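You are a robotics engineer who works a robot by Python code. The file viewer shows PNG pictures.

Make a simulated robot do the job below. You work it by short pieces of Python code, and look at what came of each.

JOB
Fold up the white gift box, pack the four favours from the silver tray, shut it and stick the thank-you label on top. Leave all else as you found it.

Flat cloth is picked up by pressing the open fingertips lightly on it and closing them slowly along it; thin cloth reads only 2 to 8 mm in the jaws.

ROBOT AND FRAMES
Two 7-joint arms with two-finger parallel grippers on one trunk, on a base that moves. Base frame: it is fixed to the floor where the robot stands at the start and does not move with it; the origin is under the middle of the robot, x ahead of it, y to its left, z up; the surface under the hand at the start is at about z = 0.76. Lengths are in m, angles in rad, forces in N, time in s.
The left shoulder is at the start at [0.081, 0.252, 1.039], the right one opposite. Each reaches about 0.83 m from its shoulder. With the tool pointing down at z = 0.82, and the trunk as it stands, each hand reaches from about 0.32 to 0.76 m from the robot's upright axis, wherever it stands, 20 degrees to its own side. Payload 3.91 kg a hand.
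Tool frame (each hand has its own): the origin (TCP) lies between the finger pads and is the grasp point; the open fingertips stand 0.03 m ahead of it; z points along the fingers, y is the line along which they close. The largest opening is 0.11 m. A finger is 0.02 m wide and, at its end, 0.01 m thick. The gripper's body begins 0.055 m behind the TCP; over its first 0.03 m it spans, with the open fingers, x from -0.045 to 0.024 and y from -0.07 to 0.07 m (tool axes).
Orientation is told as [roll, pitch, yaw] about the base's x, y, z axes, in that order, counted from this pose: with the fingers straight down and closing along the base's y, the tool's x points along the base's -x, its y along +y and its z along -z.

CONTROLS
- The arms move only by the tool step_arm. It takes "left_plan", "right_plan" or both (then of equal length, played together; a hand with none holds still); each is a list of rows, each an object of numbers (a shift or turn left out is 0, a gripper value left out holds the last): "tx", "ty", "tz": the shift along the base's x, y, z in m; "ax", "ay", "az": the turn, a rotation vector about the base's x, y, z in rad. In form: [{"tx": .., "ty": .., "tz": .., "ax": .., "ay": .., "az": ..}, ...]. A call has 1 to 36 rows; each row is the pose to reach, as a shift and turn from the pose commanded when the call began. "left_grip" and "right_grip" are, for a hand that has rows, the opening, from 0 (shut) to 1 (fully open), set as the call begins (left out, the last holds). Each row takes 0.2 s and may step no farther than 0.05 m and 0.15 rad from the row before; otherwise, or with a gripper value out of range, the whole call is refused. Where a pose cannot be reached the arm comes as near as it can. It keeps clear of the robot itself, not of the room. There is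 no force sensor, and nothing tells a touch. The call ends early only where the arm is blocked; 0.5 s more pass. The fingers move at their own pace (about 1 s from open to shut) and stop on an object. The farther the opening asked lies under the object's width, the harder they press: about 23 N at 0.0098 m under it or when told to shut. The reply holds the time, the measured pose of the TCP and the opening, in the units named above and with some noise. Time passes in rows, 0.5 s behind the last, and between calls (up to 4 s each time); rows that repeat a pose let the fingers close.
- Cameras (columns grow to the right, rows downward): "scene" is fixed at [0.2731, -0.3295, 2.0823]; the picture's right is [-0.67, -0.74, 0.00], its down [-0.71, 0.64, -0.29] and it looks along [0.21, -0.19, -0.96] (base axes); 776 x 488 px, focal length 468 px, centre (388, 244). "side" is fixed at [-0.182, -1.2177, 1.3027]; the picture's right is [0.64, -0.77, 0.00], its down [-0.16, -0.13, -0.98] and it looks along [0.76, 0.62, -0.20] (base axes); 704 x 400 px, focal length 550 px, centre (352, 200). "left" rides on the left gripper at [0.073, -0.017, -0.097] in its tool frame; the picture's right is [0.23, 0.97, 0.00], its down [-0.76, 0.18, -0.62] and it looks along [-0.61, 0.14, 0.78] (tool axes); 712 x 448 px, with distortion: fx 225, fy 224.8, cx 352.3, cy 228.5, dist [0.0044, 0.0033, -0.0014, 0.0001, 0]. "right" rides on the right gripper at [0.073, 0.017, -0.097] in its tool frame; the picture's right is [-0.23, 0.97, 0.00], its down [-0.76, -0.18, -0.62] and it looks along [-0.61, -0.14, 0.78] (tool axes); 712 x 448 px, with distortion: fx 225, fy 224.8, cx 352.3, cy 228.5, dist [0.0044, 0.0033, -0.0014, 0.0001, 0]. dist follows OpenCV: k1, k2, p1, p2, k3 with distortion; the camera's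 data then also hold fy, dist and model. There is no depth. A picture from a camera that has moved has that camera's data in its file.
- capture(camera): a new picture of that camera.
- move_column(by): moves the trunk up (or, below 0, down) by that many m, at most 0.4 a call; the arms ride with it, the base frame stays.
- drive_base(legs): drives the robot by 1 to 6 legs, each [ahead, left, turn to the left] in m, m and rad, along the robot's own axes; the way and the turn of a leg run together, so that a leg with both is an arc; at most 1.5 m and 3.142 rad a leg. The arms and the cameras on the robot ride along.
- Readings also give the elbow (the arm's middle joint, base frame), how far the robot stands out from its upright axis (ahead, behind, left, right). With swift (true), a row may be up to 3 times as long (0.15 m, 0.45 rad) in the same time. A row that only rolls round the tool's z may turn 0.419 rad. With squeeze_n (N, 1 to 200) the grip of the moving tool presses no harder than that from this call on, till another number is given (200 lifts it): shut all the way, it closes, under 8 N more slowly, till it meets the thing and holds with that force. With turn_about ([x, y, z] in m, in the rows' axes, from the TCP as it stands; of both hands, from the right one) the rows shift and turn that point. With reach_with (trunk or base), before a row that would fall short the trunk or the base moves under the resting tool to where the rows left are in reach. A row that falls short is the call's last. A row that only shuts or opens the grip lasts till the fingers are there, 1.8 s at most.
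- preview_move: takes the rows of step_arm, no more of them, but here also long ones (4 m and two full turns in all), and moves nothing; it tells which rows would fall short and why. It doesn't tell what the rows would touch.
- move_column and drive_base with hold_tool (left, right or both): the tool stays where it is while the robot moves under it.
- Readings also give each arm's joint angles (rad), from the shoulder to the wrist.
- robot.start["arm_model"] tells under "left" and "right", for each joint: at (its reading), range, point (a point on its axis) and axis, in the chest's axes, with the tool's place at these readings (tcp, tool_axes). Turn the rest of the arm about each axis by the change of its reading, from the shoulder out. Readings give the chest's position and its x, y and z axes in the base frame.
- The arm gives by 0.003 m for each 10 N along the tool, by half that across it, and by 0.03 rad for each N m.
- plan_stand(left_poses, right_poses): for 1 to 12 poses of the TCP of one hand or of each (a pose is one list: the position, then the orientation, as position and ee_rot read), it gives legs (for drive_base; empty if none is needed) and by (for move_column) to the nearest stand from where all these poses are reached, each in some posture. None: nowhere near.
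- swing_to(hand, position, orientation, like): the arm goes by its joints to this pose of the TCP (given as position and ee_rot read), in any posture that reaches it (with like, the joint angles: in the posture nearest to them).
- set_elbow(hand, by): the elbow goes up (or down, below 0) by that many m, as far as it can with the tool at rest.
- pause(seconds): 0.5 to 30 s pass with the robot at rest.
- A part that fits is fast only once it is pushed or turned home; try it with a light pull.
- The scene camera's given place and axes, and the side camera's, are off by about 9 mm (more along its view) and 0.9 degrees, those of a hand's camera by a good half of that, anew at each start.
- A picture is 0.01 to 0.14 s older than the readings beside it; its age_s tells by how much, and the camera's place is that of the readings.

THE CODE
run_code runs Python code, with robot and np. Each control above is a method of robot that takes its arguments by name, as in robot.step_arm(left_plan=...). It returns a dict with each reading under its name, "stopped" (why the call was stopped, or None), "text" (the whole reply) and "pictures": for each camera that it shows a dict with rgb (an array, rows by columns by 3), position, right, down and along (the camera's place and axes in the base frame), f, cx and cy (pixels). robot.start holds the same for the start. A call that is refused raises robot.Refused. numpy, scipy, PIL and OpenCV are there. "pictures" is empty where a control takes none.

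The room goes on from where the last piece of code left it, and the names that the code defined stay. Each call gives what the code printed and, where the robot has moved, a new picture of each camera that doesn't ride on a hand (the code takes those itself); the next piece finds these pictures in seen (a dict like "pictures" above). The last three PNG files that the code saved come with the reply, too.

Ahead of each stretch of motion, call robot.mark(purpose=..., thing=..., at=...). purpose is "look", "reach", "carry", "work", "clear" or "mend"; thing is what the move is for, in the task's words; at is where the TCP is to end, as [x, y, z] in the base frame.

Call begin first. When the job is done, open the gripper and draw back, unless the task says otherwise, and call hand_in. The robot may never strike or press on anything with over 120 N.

Request:
begin()

```text
The code runs in /workdir/runs/start0.
t: 0.0
left_position: [0.5034, -0.0014, 1.0427]
left_ee_rot: [-0.001, -0.001, 0.003]
left_gripper_width: 0.1097
left_joint angles: [2.316, 0.112, -1.178, 1.393, 1.665, -1.998, 1.333]
left_elbow: [0.4062, 0.2626, 1.1046]
right_position: [0.42, -0.4263, 1.0052]
right_ee_rot: [0.002, -0.001, 0.001]
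right_gripper_width: 0.1099
right_joint angles: [0.403, 2.011, 0.375, 1.941, 2.033, -1.564, 0.492]
right_elbow: [0.1388, -0.5464, 1.1852]
trunk travel left (down, up): [-0.3, 0.214]
robot x, y, heading: [0.0006, 0.0009, 0.001]
stands out: [0.548, 0.316, 0.334, 0.627]
chest position: [0.0634, 0.0007, 1.0495]
chest axes: [[0.8328, 0.0, -0.5536], [0.0, 1.0, 0.0], [0.5536, 0.0, 0.8328]]
at 0 s; pictures: scene, side
```

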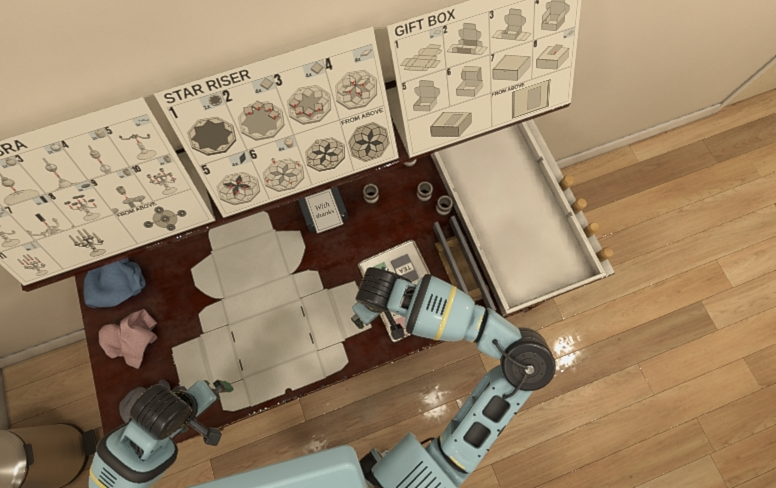

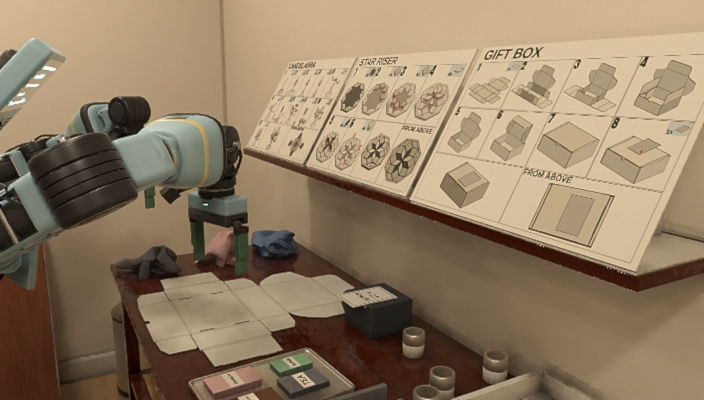

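```python
from PIL import Image
import cv2, os, json
print(robot.start.keys())
print(robot.start['arm_model'])
P={}
for c in ['scene','side','left','right']:
    r=robot.capture(camera=c)
    P[c]=r['pictures'][c]
    print(c,{k:v for k,v in P[c].items() if k!='rgb'})
def save(name,img,scale=1,box=None):
    if box is not None: img=img[box[1]:box[3],box[0]:box[2]]
    if scale!=1: img=cv2.resize(img,None,fx=scale,fy=scale,interpolation=cv2.INTER_CUBIC)
    Image.fromarray(img).save(name)
save('l.png',P['left']['rgb'],2);save('r.png',P['right']['rgb'],2)
save('sheet.png',P['side']['rgb'],4,(410,30,704,280))
print(os.getcwd())
```

```text
dict_keys(['stopped', 'text', 't', 'left_position', 'left_ee_rot', 'left_gripper_width', 'left_joint angles', 'left_elbow', 'right_position', 'right_ee_rot', 'right_gripper_width', 'right_joint angles', 'right_elbow', 'trunk travel left (down, up)', 'robot x, y, heading', 'stands out', 'chest position', 'chest axes', 'pictures', 'arm_model'])
{'left': {'at': [2.31623, 0.11222, -1.17862, 1.3926, 1.66452, -1.99927, 1.33361], 'range': [[-1.15192, 2.96706], [-0.40143, 2.56563], [-2.56563, 2.56563], [0.03491, 2.51327], [-2.86234, 2.86234], [-2.00713, 2.00713], [-3.00197, 3.00197]], 'point': [[0.02, 0.182, 0.0], [0.02, 0.252, 0.0], [0.0929, 0.2632, 0.0673], [0.2575, 0.2617, 0.2348], [0.2751, 0.183, 0.2986], [0.2645, -0.0016, 0.3957], [0.2949, -0.0016, 0.3499]], 'axis': [[0.0, -1.0, 0.0], [-0.6782, 0.0, 0.7348], [-0.7302, -0.1119, -0.674], [0.6582, -0.3798, -0.65], [0.0508, 0.8839, -0.4649], [-0.8094, -0.2362, -0.5376], [-0.5532, -0.0001, 0.833]], 'slides': [False, False, False, False, False, False, False], 'tcp': [0.3696, -0.0016, 0.2374], 'tool_axes': [[-0.833, -0.0013, -0.5532], [-0.0011, 1.0, -0.0006], [0.5532, 0.0001, -0.833]]}, 'right': {'at':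 [0.403, 2.0101, 0.37594, 1.94168, 2.03348, -1.56469, 0.49306], 'range': [[-1.15192, 2.96706], [-0.40143, 2.56563], [-2.56563, 2.56563], [0.03491, 2.51327], [-2.86234, 2.86234], [-2.00713, 2.00713], [-3.00197, 3.00197]], 'point': [[0.02, -0.182, 0.0], [0.02, -0.252, 0.0], [0.0033, -0.3424, 0.0391], [-0.0137, -0.5485, 0.1503], [0.0619, -0.5256, 0.216], [0.2157, -0.4267, 0.317], [0.2462, -0.4267, 0.2712]], 'axis': [[0.0, -1.0, 0.0], [-0.9199, 0.0, -0.3921], [-0.1668, -0.905, 0.3913], [-0.6678, 0.3957, 0.6304], [0.7365, 0.4735, 0.483], [0.3942, -0.8808, 0.2624], [0.5542, 0.0001, -0.8324]], 'slides': [False, False, False, False, False, False, False], 'tcp': [0.321, -0.4266, 0.1588], 'tool_axes': [[-0.8324, -0.0002, -0.5542], [-0.0002, 1.0, -0.0001], [0.5542, 0.0001, -0.8324]]}}
scene {'position': array([ 0.2731, -0.3295,  2.0823]), 'right': array([-0.6723, -0.7403,  0.    ]), 'down': array([-0.7088,  0.6436, -0.2886]), 'along': array([ 0.2137, -0.194 , -0.9575]), 'f': 467.8, 'cx': 388.0, 'cy': 244.0, 'age_s': 0.079}
side {'position': array([-0.182 , -1.2177,  1.3027]), 'right': array([ 0.6354, -0.7722,  0.    ]), 'down': array([-0.1573, -0.1295, -0.979 ]), 'along': array([ 0.756 ,  0.6221, -0.2037]), 'f': 549.5, 'cx': 352.0, 'cy': 200.0, 'age_s': 0.1}
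left {'position': array([ 0.4306, -0.0189,  1.1403]), 'right': array([-0.2294,  0.9734,  0.0016]), 'down': array([0.7621, 0.1787, 0.6222]), 'along': array([ 0.6053,  0.144 , -0.7829]), 'f': 225.0, 'cx': 352.3, 'cy': 228.5, 'fy': 224.8, 'dist': array([ 0.0044,  0.0033, -0.0014,  0.0001,  0.    ]), 'model': 'radial', 'age_s': 0.013}
right {'position': array([ 0.3448, -0.4108,  1.1021]), 'right': array([2.281e-01, 9.736e-01, 6.000e-04]), 'down': array([ 0.761 , -0.1788,  0.6237]), 'along': array([ 0.6074, -0.1418, -0.7816]), 'f': 225.0, 'cx': 352.3, 'cy': 228.5, 'fy': 224.8, 'dist': array([ 0.0044,  0.0033, -0.0014,  0.0001,  0.    ]), 'model': 'radial', 'age_s': 0.044}
/workdir/runs/start0
at 0 s; pictures: l.png, r.png, sheet.png
```

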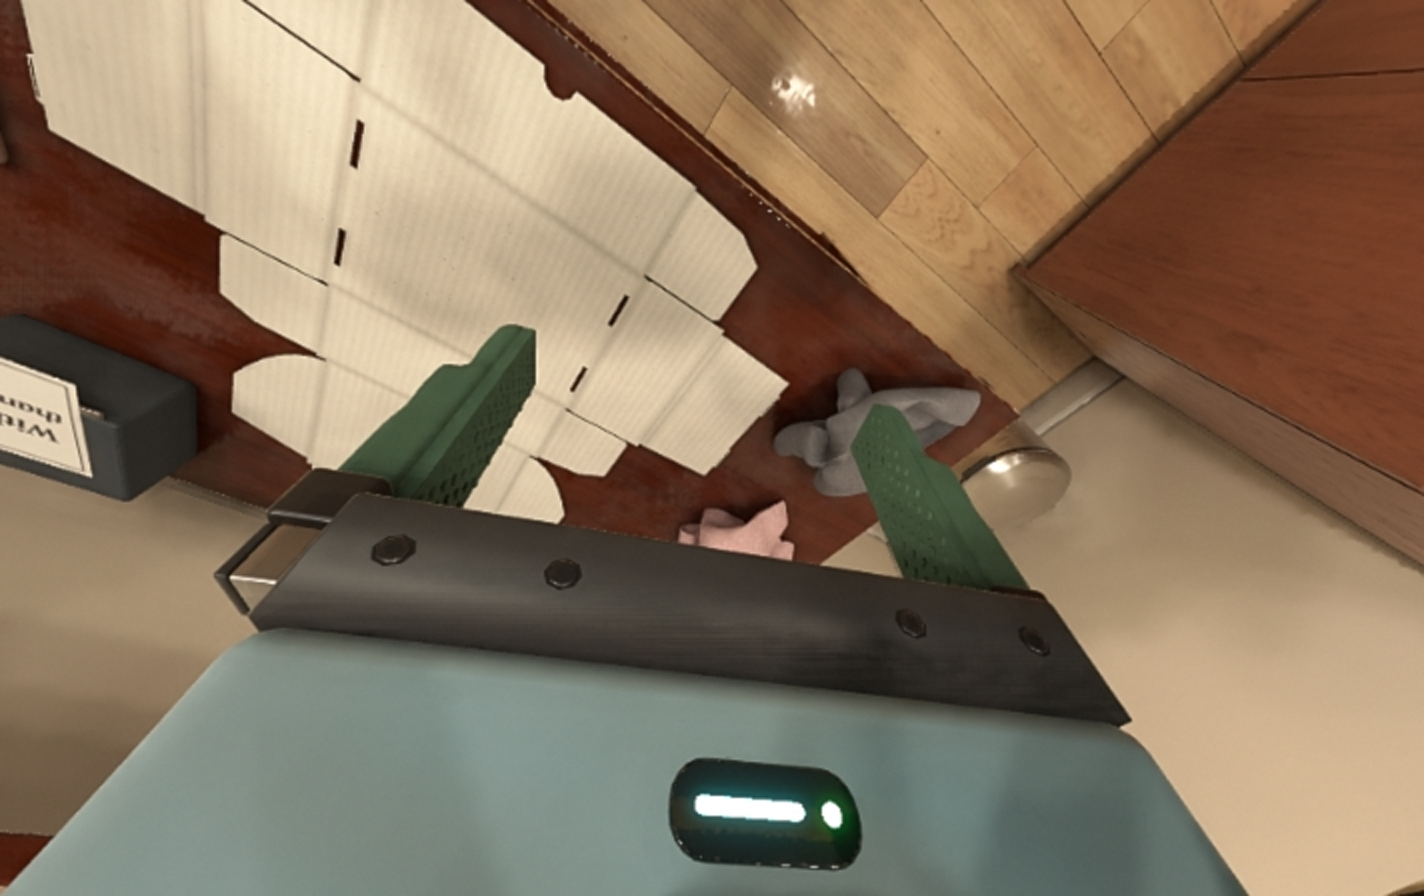

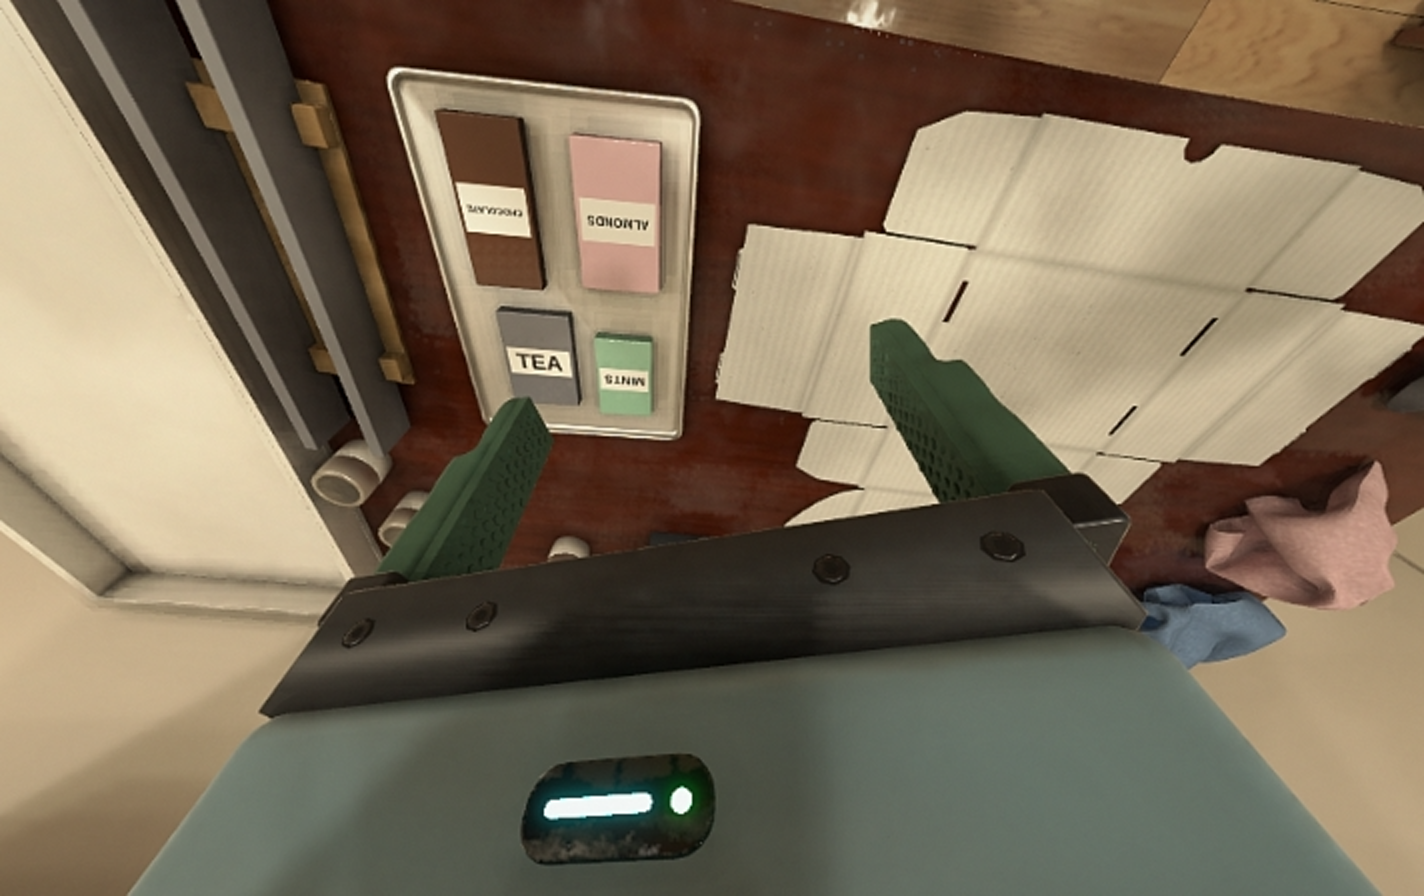

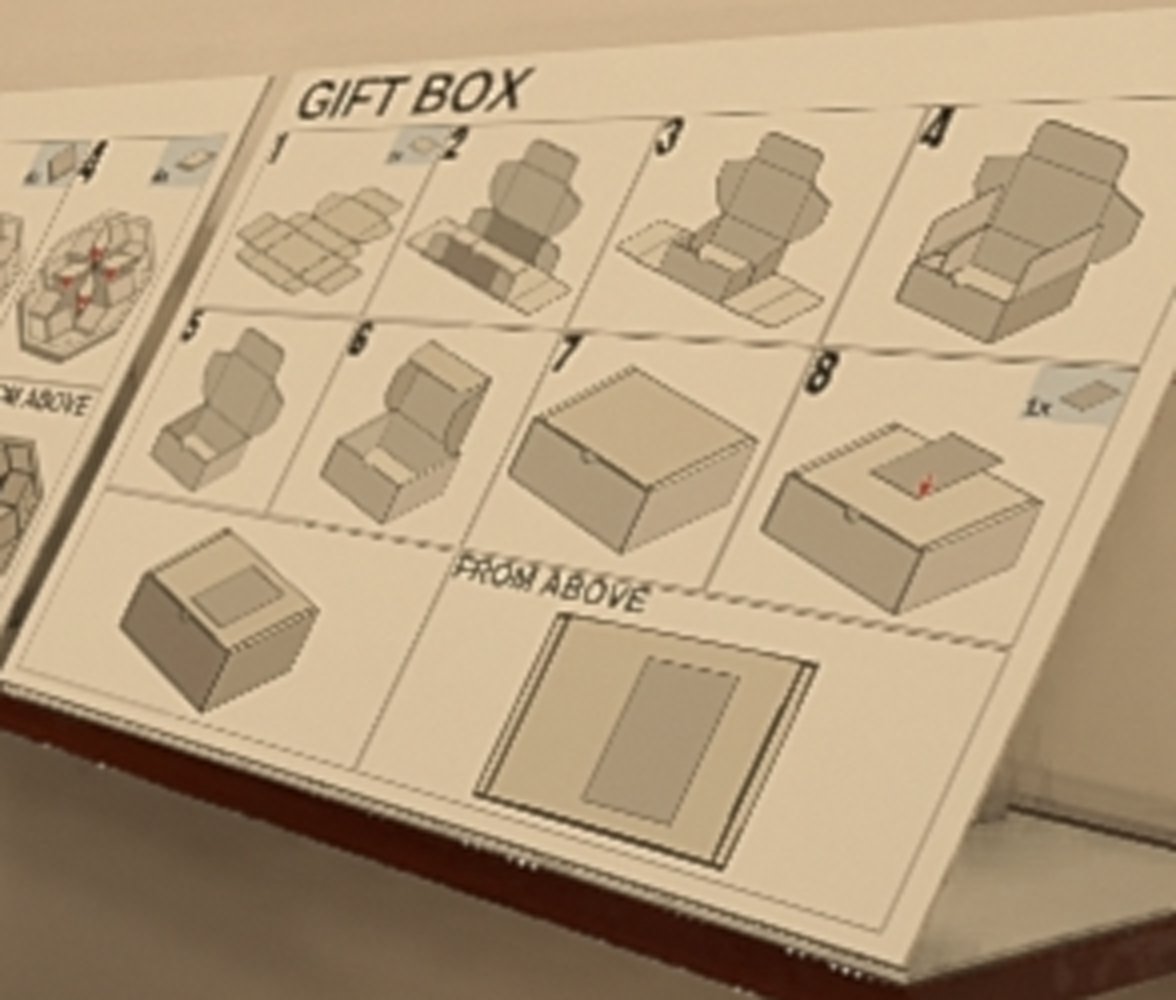

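```python
def avg(cam,n=6):
    ims=[];
    for i in range(n):
        p=robot.capture(camera=cam)['pictures'][cam]; ims.append(p['rgb'].astype(float))
    p=dict(p); p['rgb']=np.clip(np.mean(ims,0),0,255).astype(np.uint8); return p
for c in ['scene','side','left','right']: P[c]=avg(c)
P0=dict(P)
save('a.png',P['scene']['rgb'],4,(150,170,470,430))
save('b.png',P['scene']['rgb'],6,(380,0,590,160))
save('c.png',P['side']['rgb'],3,(100,210,540,400))
```

```text
at 0 s; pictures: a.png, b.png, c.png
```

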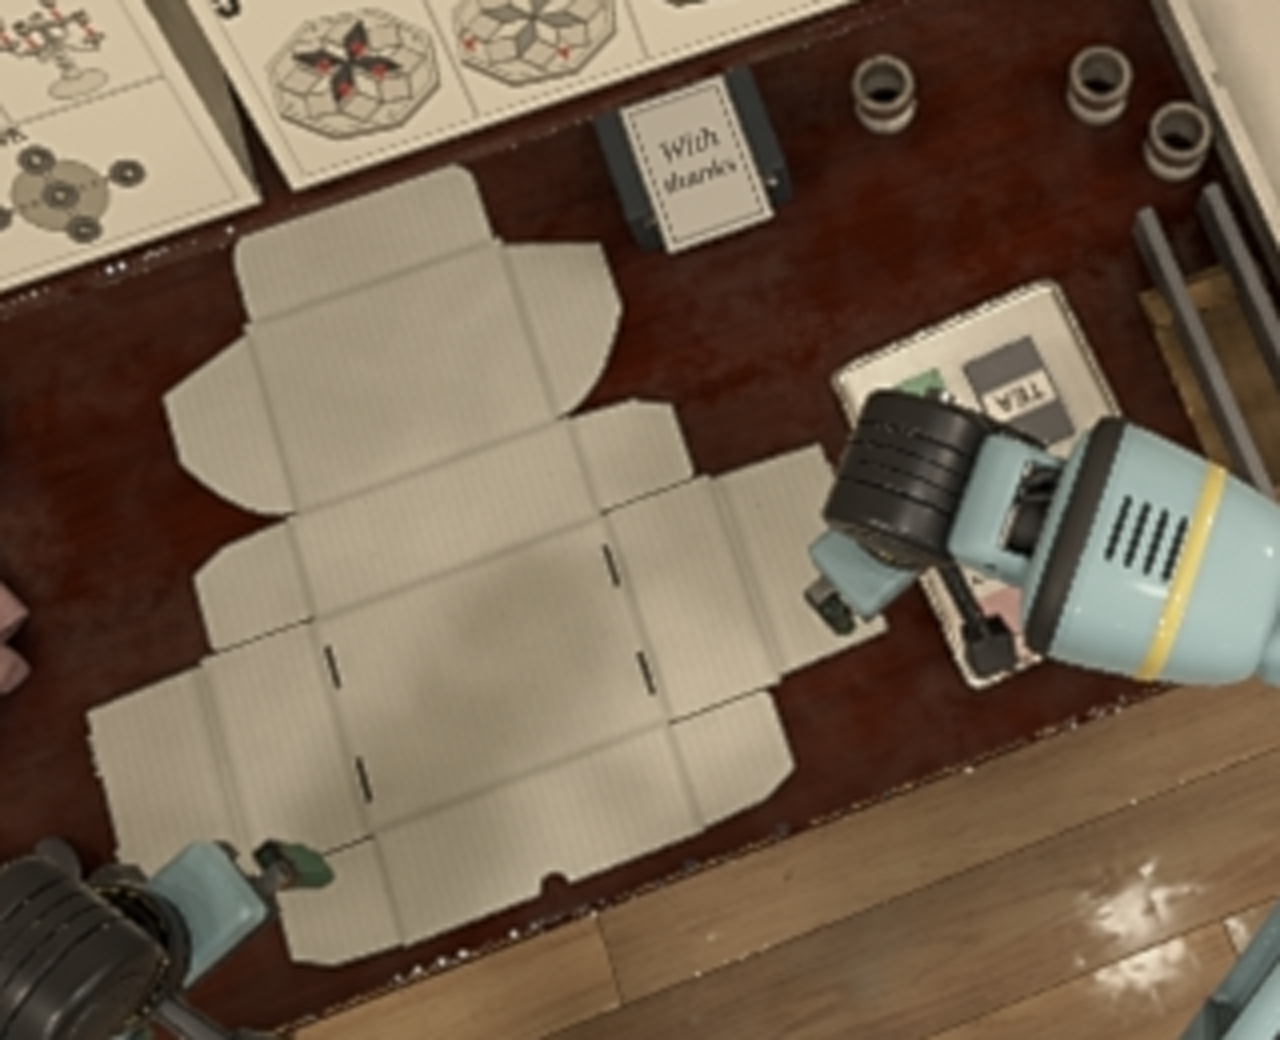

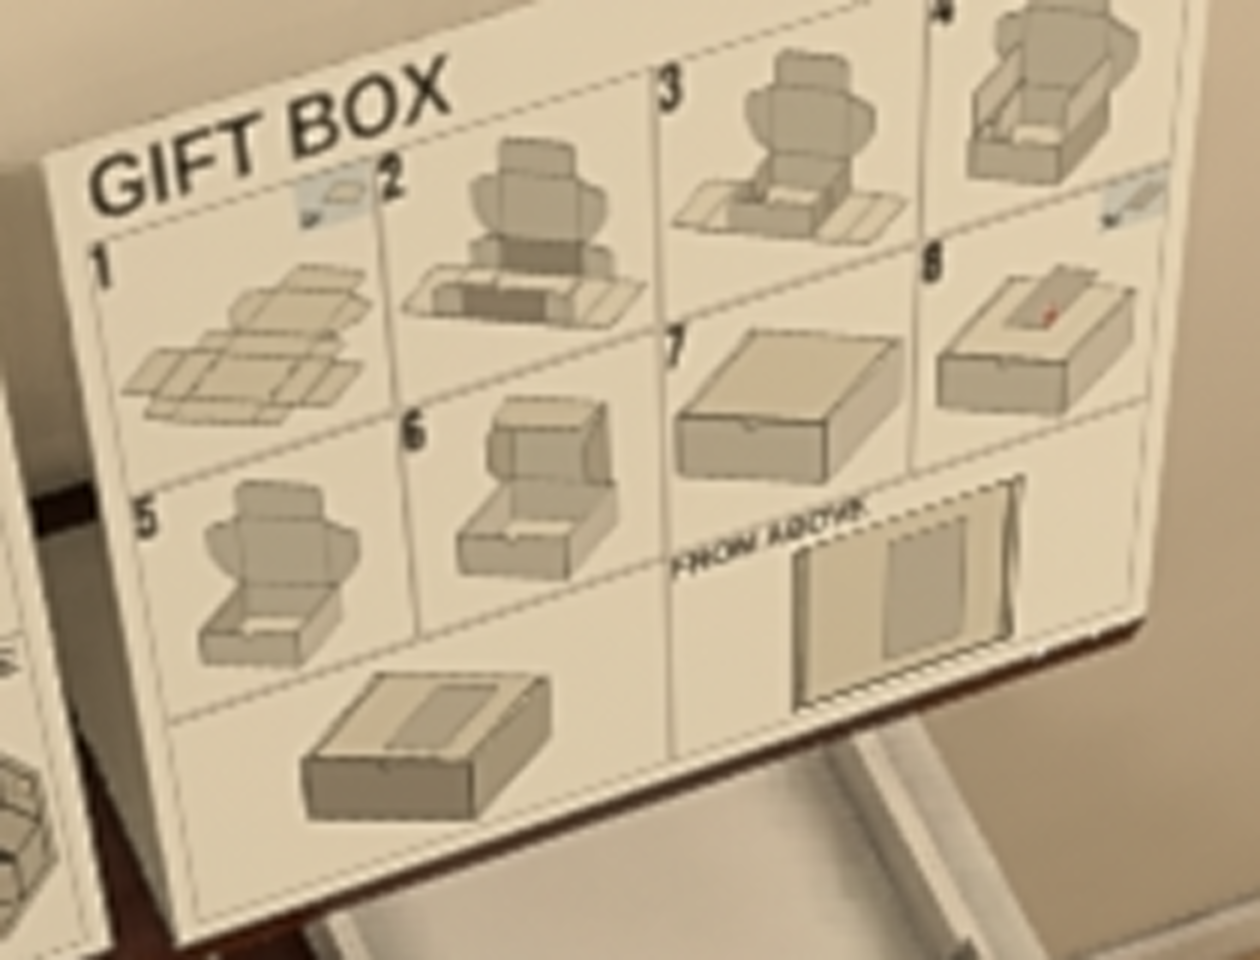

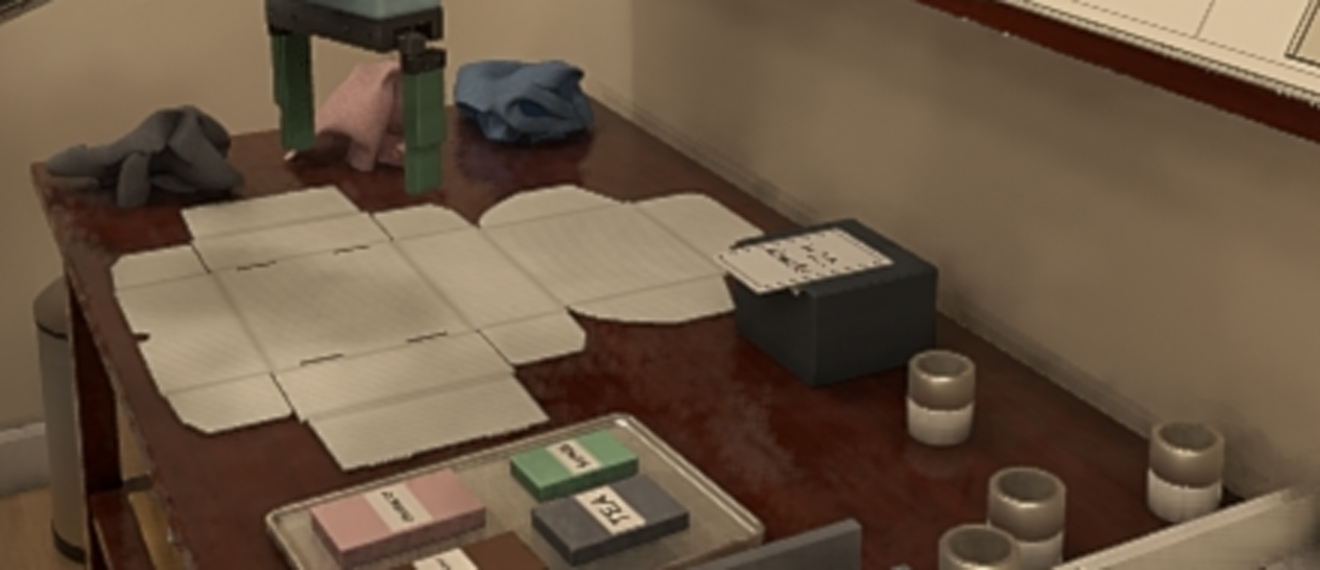

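```python
from scipy.spatial.transform import Rotation as Rot
from scipy.optimize import least_squares
np.set_printoptions(precision=4,suppress=True,linewidth=150)
def camR(p): return np.array([p['right'],p['down'],p['along']],float)
def proj(p,X):
    X=np.atleast_2d(np.asarray(X,float)); Y=(X-p['position'])@camR(p).T
    x=Y[:,0]/Y[:,2]; y=Y[:,1]/Y[:,2]
    if 'dist' in p:
        k1,k2,p1,p2,k3=p['dist']; r2=x*x+y*y; c=1+k1*r2+k2*r2**2+k3*r2**3
        x,y=x*c+2*p1*x*y+p2*(r2+2*x*x), y*c+p1*(r2+2*y*y)+2*p2*x*y
    uv=np.c_[p['f']*x+p['cx'],p.get('fy',p['f'])*y+p['cy']]
    uv[Y[:,2]<=0.005]=-1e4
    return uv
def ray(p,uv):
    x=(uv[0]-p['cx'])/p['f']; y=(uv[1]-p['cy'])/p.get('fy',p['f'])
    if 'dist' in p:
        k1,k2,p1,p2,k3=p['dist']; x0,y0=x,y
        for i in range(20):
            r2=x*x+y*y; c=1+k1*r2+k2*r2**2+k3*r2**3
            x=(x0-2*p1*x*y-p2*(r2+2*x*x))/c; y=(y0-p1*(r2+2*y*y)-2*p2*x*y)/c
    d=camR(p).T@np.array([x,y,1.]); return d/np.linalg.norm(d)
def onz(p,uv,z):
    d=ray(p,uv); return p['position']+d*(z-p['position'][2])/d[2]
def tri(obs):
    A=np.zeros((3,3));b=np.zeros(3)
    for p,uv in obs:
        d=ray(p,uv);M=np.eye(3)-np.outer(d,d);A+=M;b+=M@p['position']
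    X=np.linalg.solve(A,b); return X,[np.round(proj(p,X)[0]-uv,1) for p,uv in obs]
def S(u,v,s,box=(0,0)): return np.array([(u+.5)/s-.5+box[0],(v+.5)/s-.5+box[1]])
sc=lambda u,v:S(u,v,4,(150,170)); sd=lambda u,v:S(u,v,3,(100,210)); h2=lambda u,v:S(u,v,2)
F={'FRcorner':dict(scene=sc(669,723),side=sd(275,374),left=h2(359,79),right=h2(974,247)),
'FLcorner':dict(scene=sc(374,835),side=sd(212,273),left=h2(646,277),right=h2(1248,290)),
'BRcorner':dict(scene=sc(602,512),side=sd(477,330),left=h2(328,284),right=h2(887,427)),
'BLcorner':dict(scene=sc(313,619),side=sd(392,240),left=h2(566,409),right=h2(1098,454)),
'slotRF':dict(scene=sc(646,673),side=sd(321,358),left=h2(357,143),right=h2(956,301)),
'slotLF':dict(scene=sc(364,779),side=sd(256,265),left=h2(619,310),right=h2(1199,336)),
'slotLB':dict(scene=sc(333,666),side=sd(351,249),left=h2(578,379),right=h2(1124,420)),
'slotRB':dict(scene=sc(611,565),side=sd(427,336),left=h2(340,247)),
'RinnerB':dict(scene=sc(820,445),side=sd(549,420),left=h2(49,129),right=h2(717,398)),
'RinnerF':dict(scene=sc(886,630),side=sd(343,470),right=h2(748,225)),
'LinnerB':dict(scene=sc(87,713),side=sd(335,186),left=h2(707,475),right=h2(1259,465)),
'notch':dict(scene=sc(554,873),left=h2(561,99),right=h2(1196,162)),
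}
for k,o in F.items():
    X,e=tri([(P[c],uv) for c,uv in o.items()]); print(k,X,e)
    if 'left' in o and 'right' in o: print('   LR',tri([(P[c],o[c]) for c in ['left','right']]))
```

```text
FRcorner [ 0.4688 -0.2395  0.7632] [array([-0.9,  2.6]), array([5.5, 1.4]), array([-5.3, -6. ]), array([ 5.1, -0.5])]
   LR (array([ 0.4734, -0.2407,  0.7515]), [array([ 0.1, -1.1]), array([-0.2,  1. ])])
FLcorner [ 0.5447 -0.0435  0.7682] [array([-1.4,  3.2]), array([5.6, 1. ]), array([-2.5, -3.8]), array([ 7.8, -1.1])]
   LR (array([ 0.5527, -0.0392,  0.7551]), [array([ 0.3, -0.6]), array([-0.3,  0.7])])
BRcorner [ 0.613  -0.2961  0.7645] [array([-1.3,  3. ]), array([5. , 1.2]), array([-5.5, -3.2]), array([3.8, 0.4])]
   LR (array([ 0.6223, -0.2984,  0.7507]), [array([ 0.2, -0.4]), array([-0. ,  0.4])])
BLcorner [ 0.6873 -0.1008  0.7691] [array([-0.8,  3.2]), array([5., 1.]), array([-2.7, -1.7]), array([6.1, 0.2])]
   LR (array([ 0.6997, -0.0986,  0.7544]), [array([ 0.1, -0.2]), array([-0. ,  0.2])])
slotRF [ 0.5046 -0.2483  0.7659] [array([-1.1,  3. ]), array([6. , 1.3]), array([-5.6, -5.3]), array([ 5. , -0.4])]
   LR (array([ 0.5106, -0.2496,  0.7532]), [array([ 0.2, -0.8]), array([-0.1,  0.7])])
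slotLF [ 0.5766 -0.0612  0.7695] [array([-1. ,  3.6]), array([5.9, 1.2]), array([-2.5, -3.1]), array([ 8. , -0.3])]
   LR (array([ 0.5855, -0.0578,  0.755 ]), [array([ 0.2, -0.6]), array([-0.2,  0.7])])
slotLB [ 0.651  -0.091   0.7693] [array([-0.8,  3.7]), array([5.3, 1. ]), array([-2.6, -2. ]), array([6. , 0.5])]
   LR (array([ 0.6613, -0.0884,  0.7554]), [array([ 0.2, -0.5]), array([-0.1,  0.6])])
slotRB [ 0.579  -0.2748  0.7683] [array([-2.1,  3.5]), array([4.3, 0. ]), array([-4.4, -3. ])]
RinnerB [ 0.5472 -0.4435  0.7636] [array([-1.4,  2.5]), array([4.6, 0.7]), array([-9.4, -6. ]), array([2.2, 0.4])]
   LR (array([ 0.5541, -0.4486,  0.7517]), [array([ 0.2, -0.9]), array([-0. ,  0.7])])
RinnerF [ 0.4125 -0.3953  0.7711] [array([0.6, 2.4]), array([ 5.8, -1.7]), array([ 1.6, -3.3])]
LinnerB [0.7383 0.0516 0.7705] [array([-0.5,  3.5]), array([4.3, 1.4]), array([-2.1, -0.9]), array([8., 1.])]
   LR (array([0.7537, 0.0604, 0.7527]), [array([ 0.1, -0.3]), array([-0. ,  0.3])])
notch [ 0.4514 -0.1164  0.7543] [array([-2.5,  1.5]), array([-3.5, -3.1]), array([-4.4,  1.2])]
   LR (array([ 0.4524, -0.1115,  0.7541]), [array([ 0.2, -1. ]), array([-0.5,  1. ])])
at 0 s; pictures: none, as the robot has not moved
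```

```python
CAL={c:np.zeros(6) for c in ['scene','side','left','right']}
def corr(p,c,cal=None):
    v=(cal or CAL)[c]; q=dict(p); R=camR(p)  # rows = cam axes
    q['position']=np.array(p['position'])+R.T@v[:3]
    R2=Rot.from_rotvec(v[3:]).as_matrix()@R
    q['right'],q['down'],q['along']=R2; return q
cams=['scene','side','left','right']
keys=list(F)
def res(x):
    cal={c:x[6*i:6*i+6] for i,c in enumerate(cams)}; z=x[24]; r=[]
    for j,k in enumerate(keys):
        X=[x[25+2*j],x[26+2*j],z]
        for c,uv in F[k].items(): r+=list((proj(corr(P0[c],c,cal),X)[0]-uv)/0.5)
    for c in cams:
        s=1 if c in('scene','side') else .55
        r+=list(cal[c][:3]/(np.array([.005,.005,.008])*s))+list(cal[c][3:]/(0.009*s))
    r.append((z-0.762)/0.006)
    return np.array(r)
x0=np.r_[np.zeros(24),0.76,np.concatenate([onz(P0['right'] if 'right' in F[k] else P0['left'],F[k].get('right',F[k].get('left')),0.755)[:2] for k in keys])]
s=least_squares(res,x0,loss='soft_l1'); x=s.x
for i,c in enumerate(cams): CAL[c]=x[6*i:6*i+6]; print(c,CAL[c])
print('z',x[24],np.abs(s.fun).max())
pts={k:x[25+2*j:27+2*j] for j,k in enumerate(keys)}; print(pts)
ZT=x[24]
C=(pts['FRcorner']+pts['FLcorner']+pts['BRcorner']+pts['BLcorner'])/4
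vv=pts['FLcorner']+pts['BLcorner']-pts['FRcorner']-pts['BRcorner']; uu=pts['BRcorner']+pts['BLcorner']-pts['FRcorner']-pts['FLcorner']
print(C,np.linalg.norm(vv)/2,np.linalg.norm(uu)/2,np.degrees(np.arctan2(uu[1],uu[0])),np.degrees(np.arctan2(-vv[0],vv[1])))
YAW=(np.arctan2(uu[1],uu[0])+np.arctan2(-vv[0],vv[1]))/2
def ortho(p,c0,yaw,z,ur,vr,ppm=2000,grid=0.05):
    U=np.arange(ur[1],ur[0],-1/ppm);V=np.arange(vr[1],vr[0],-1/ppm)
    VV,UU=np.meshgrid(V,U); cs,sn=np.cos(yaw),np.sin(yaw)
    X=np.c_[(c0[0]+cs*UU-sn*VV).ravel(),(c0[1]+sn*UU+cs*VV).ravel(),np.full(UU.size,z)]
    uv=proj(p,X).astype(np.float32).reshape(*UU.shape,2)
    im=cv2.remap(p['rgb'],uv[...,0],uv[...,1],cv2.INTER_CUBIC)
    if grid:
        for u in np.arange(np.ceil(ur[0]/grid)*grid,ur[1],grid):
            r_=int(round((ur[1]-u)*ppm)); cv2.putText(im,'%d'%round(u*1000),(0,r_),0,0.45,(0,255,255),1)
            for v in np.arange(np.ceil(vr[0]/grid)*grid,vr[1],grid):
                cv2.drawMarker(im,(int(round((vr[1]-v)*ppm)),r_),(0,120,255),cv2.MARKER_CROSS,7,1)
        for v in np.arange(np.ceil(vr[0]/grid)*grid,vr[1],grid): cv2.putText(im,'%d'%round(v*1000),(int((vr[1]-v)*ppm),12),0,0.45,(0,255,255),1)
    return im
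save('a.png',ortho(corr(P0['scene'],'scene'),C,YAW,ZT,(-.25,.45),(-.55,.40),1500))
save('b.png',ortho(corr(P0['left'],'left'),C,YAW,ZT,(-.2,.3),(-.35,.35),2000))
save('c.png',ortho(corr(P0['right'],'right'),C,YAW,ZT,(-.2,.3),(-.55,.2),2000))
```

```text
scene [-0.0003 -0.0005 -0.0073  0.0022  0.0013  0.0012]
side [ 0.0028 -0.0003  0.0061  0.0071 -0.0094  0.0065]
left [-0.0013 -0.0006 -0.0027 -0.0019  0.0017 -0.0005]
right [ 0.0017 -0.0006 -0.0005  0.0038  0.0018  0.0003]
z 0.7575612293866377 4.280310132785189
{'FRcorner': array([ 0.4716, -0.2418]), 'FLcorner': array([ 0.5509, -0.0419]), 'BRcorner': array([ 0.6181, -0.2989]), 'BLcorner': array([ 0.6964, -0.1007]), 'slotRF': array([ 0.5084, -0.2508]), 'slotLF': array([ 0.5835, -0.0601]), 'slotLB': array([ 0.6592, -0.0903]), 'slotRB': array([ 0.5844, -0.2804]), 'RinnerB': array([ 0.5509, -0.4478]), 'RinnerF': array([ 0.4192, -0.3961]), 'LinnerB': array([0.7496, 0.0554]), 'notch': array([ 0.4509, -0.1141])}
[ 0.5843 -0.1708] 0.2140987191592211 0.15710695668828653 -21.651789993056443 -21.593378804733387
at 0 s; pictures: a.png, b.png, c.png
```

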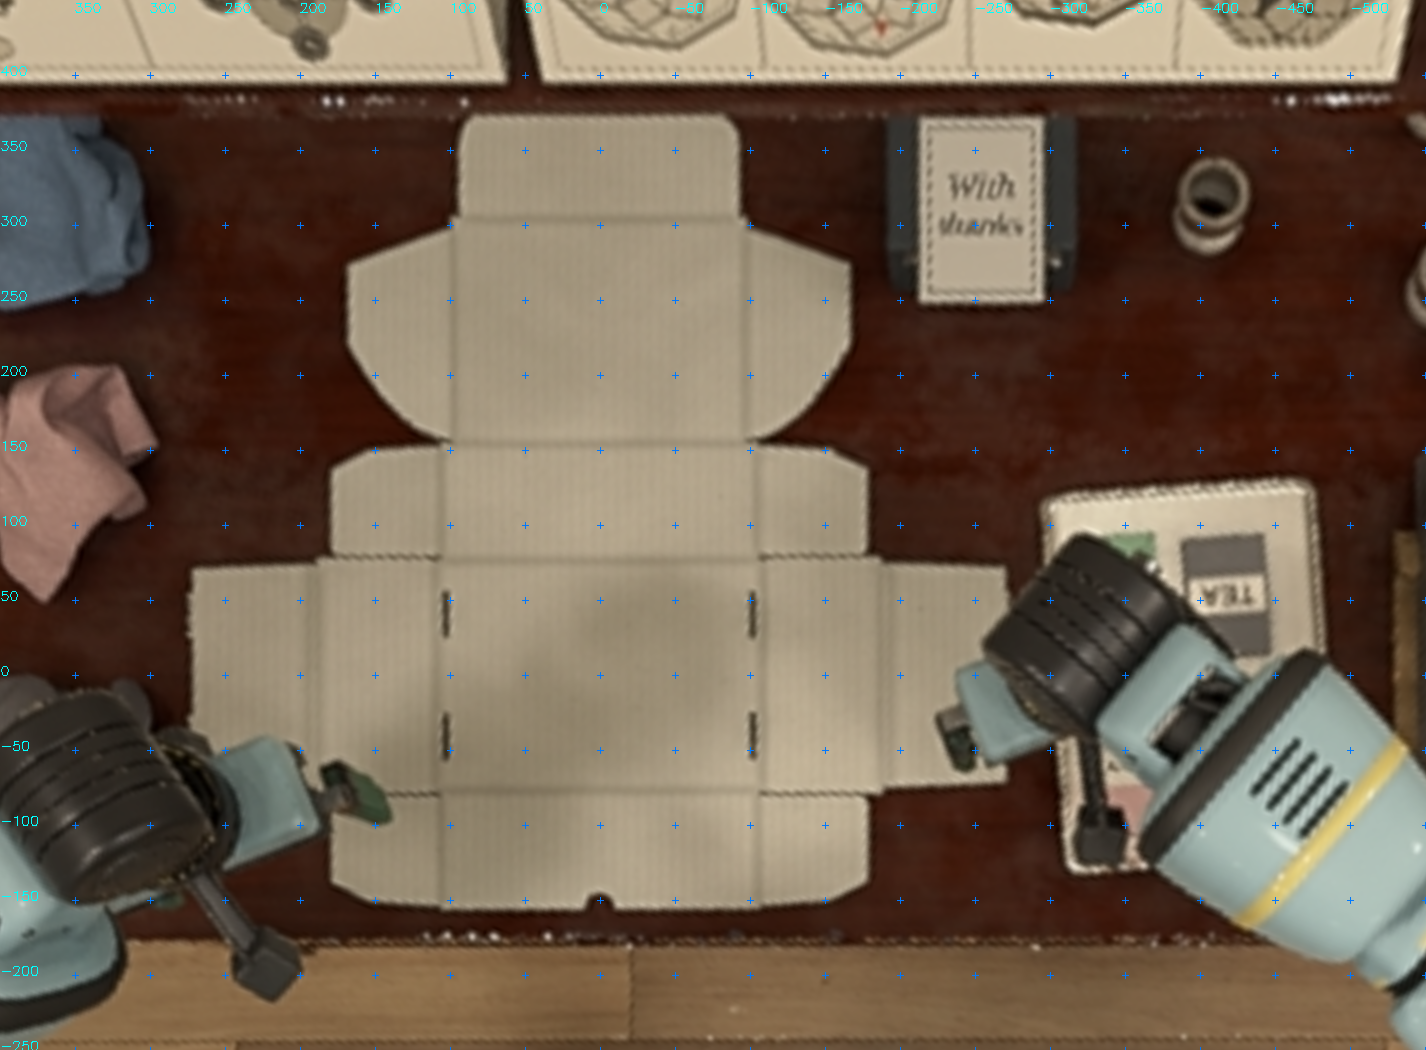

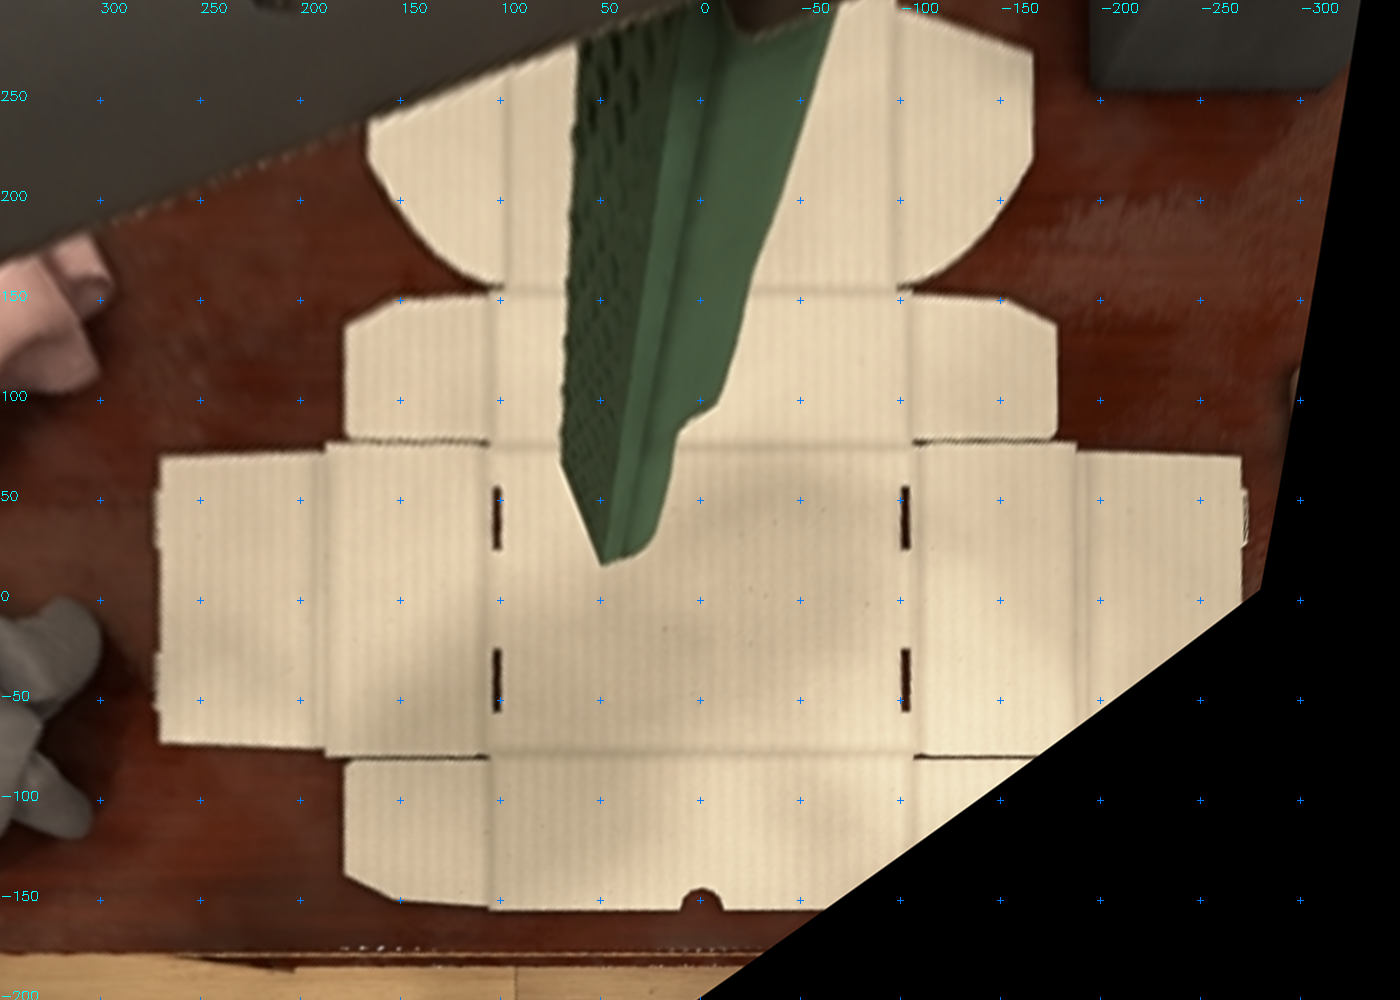

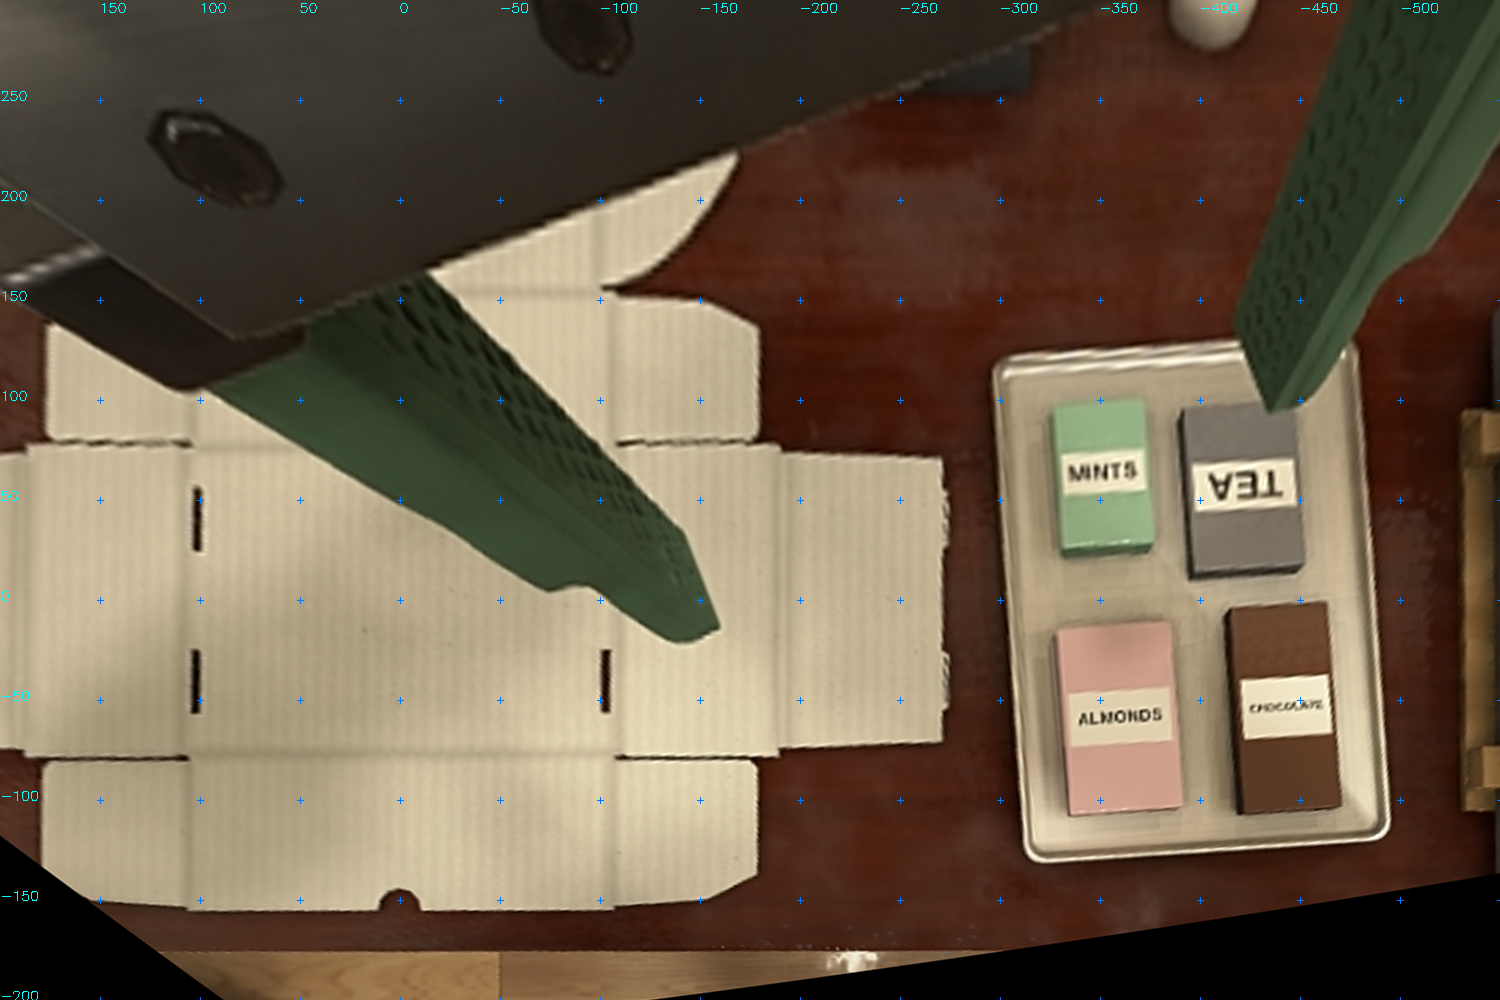

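```python
r=robot.capture(camera='side'); print(r.keys()); print(r['text'])
RB=Rot.from_euler('z',YAW).as_matrix(); C3=np.r_[C,0]
def toB(X): return (np.asarray(X)-C3)@RB
def toW(b): return np.asarray(b)@RB.T+C3
Q={c:corr(P0[c],c) for c in cams}
save('a.png',P0['side']['rgb'],8,(150,150,290,290))
save('b.png',P0['side']['rgb'],10,(330,270,430,345))
save('c.png',np.hstack([P0['right']['rgb'][140:300,180:300],P0['right']['rgb'][140:300,420:580]]),5)
# shelf / sheet corners
for n,a,b in [('sheetBR',S(1143,620,6,(380,0)),S(908,965,4,(410,30))),('sheetBL',S(178,945,6,(380,0)),S(2,680,4,(410,30))),
  ('labelFL',sc(670,251),sd(714,258)),('labelFR',sc(774,214),sd(760,294)),('labelBL',sc(619,112),sd(838,227)),('labelBR',sc(720,77),sd(894,263))]:
    X,e=tri([(Q['scene'],a),(Q['side'],b)]); print(n,toB(X),e)
rs=[robot.capture(camera='side') for i in range(10)]
print(np.std([q['left_position'] for q in rs],0),np.std([q['left_ee_rot'] for q in rs],0),np.std([q['left_joint angles'] for q in rs],0))
```

```text
dict_keys(['stopped', 'text', 'taken', 'pictures'])
taken
sheetBR [ 0.2277 -0.9065  1.1003] [array([ 0.7, -1.5]), array([-3.3,  1.8])]
sheetBL [ 0.2271 -0.4856  1.1009] [array([ 0. , -0.5]), array([-0.6,  0.3])]
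labelFL [ 0.2265 -0.217   0.8271] [array([-0. , -0.7]), array([-0.8,  0.3])]
labelFR [ 0.2245 -0.2945  0.8285] [array([-0., -0.]), array([-0.1, -0. ])]
labelBL [ 0.3383 -0.2154  0.8311] [array([-0. , -0.5]), array([-0.6,  0.2])]
labelBR [ 0.3395 -0.2925  0.8286] [array([ 0. , -0.5]), array([-0.6,  0.2])]
Traceback (most recent call last):
  File "code5", line 15, in <module>
    print(np.std([q['left_position'] for q in rs],0),np.std([q['left_ee_rot'] for q in rs],0),np.std([q['left_joint angles'] for q in rs],0))
                  ~^^^^^^^^^^^^^^^^^
KeyError: 'left_position'
at 0 s; pictures: a.png, b.png, c.png
```

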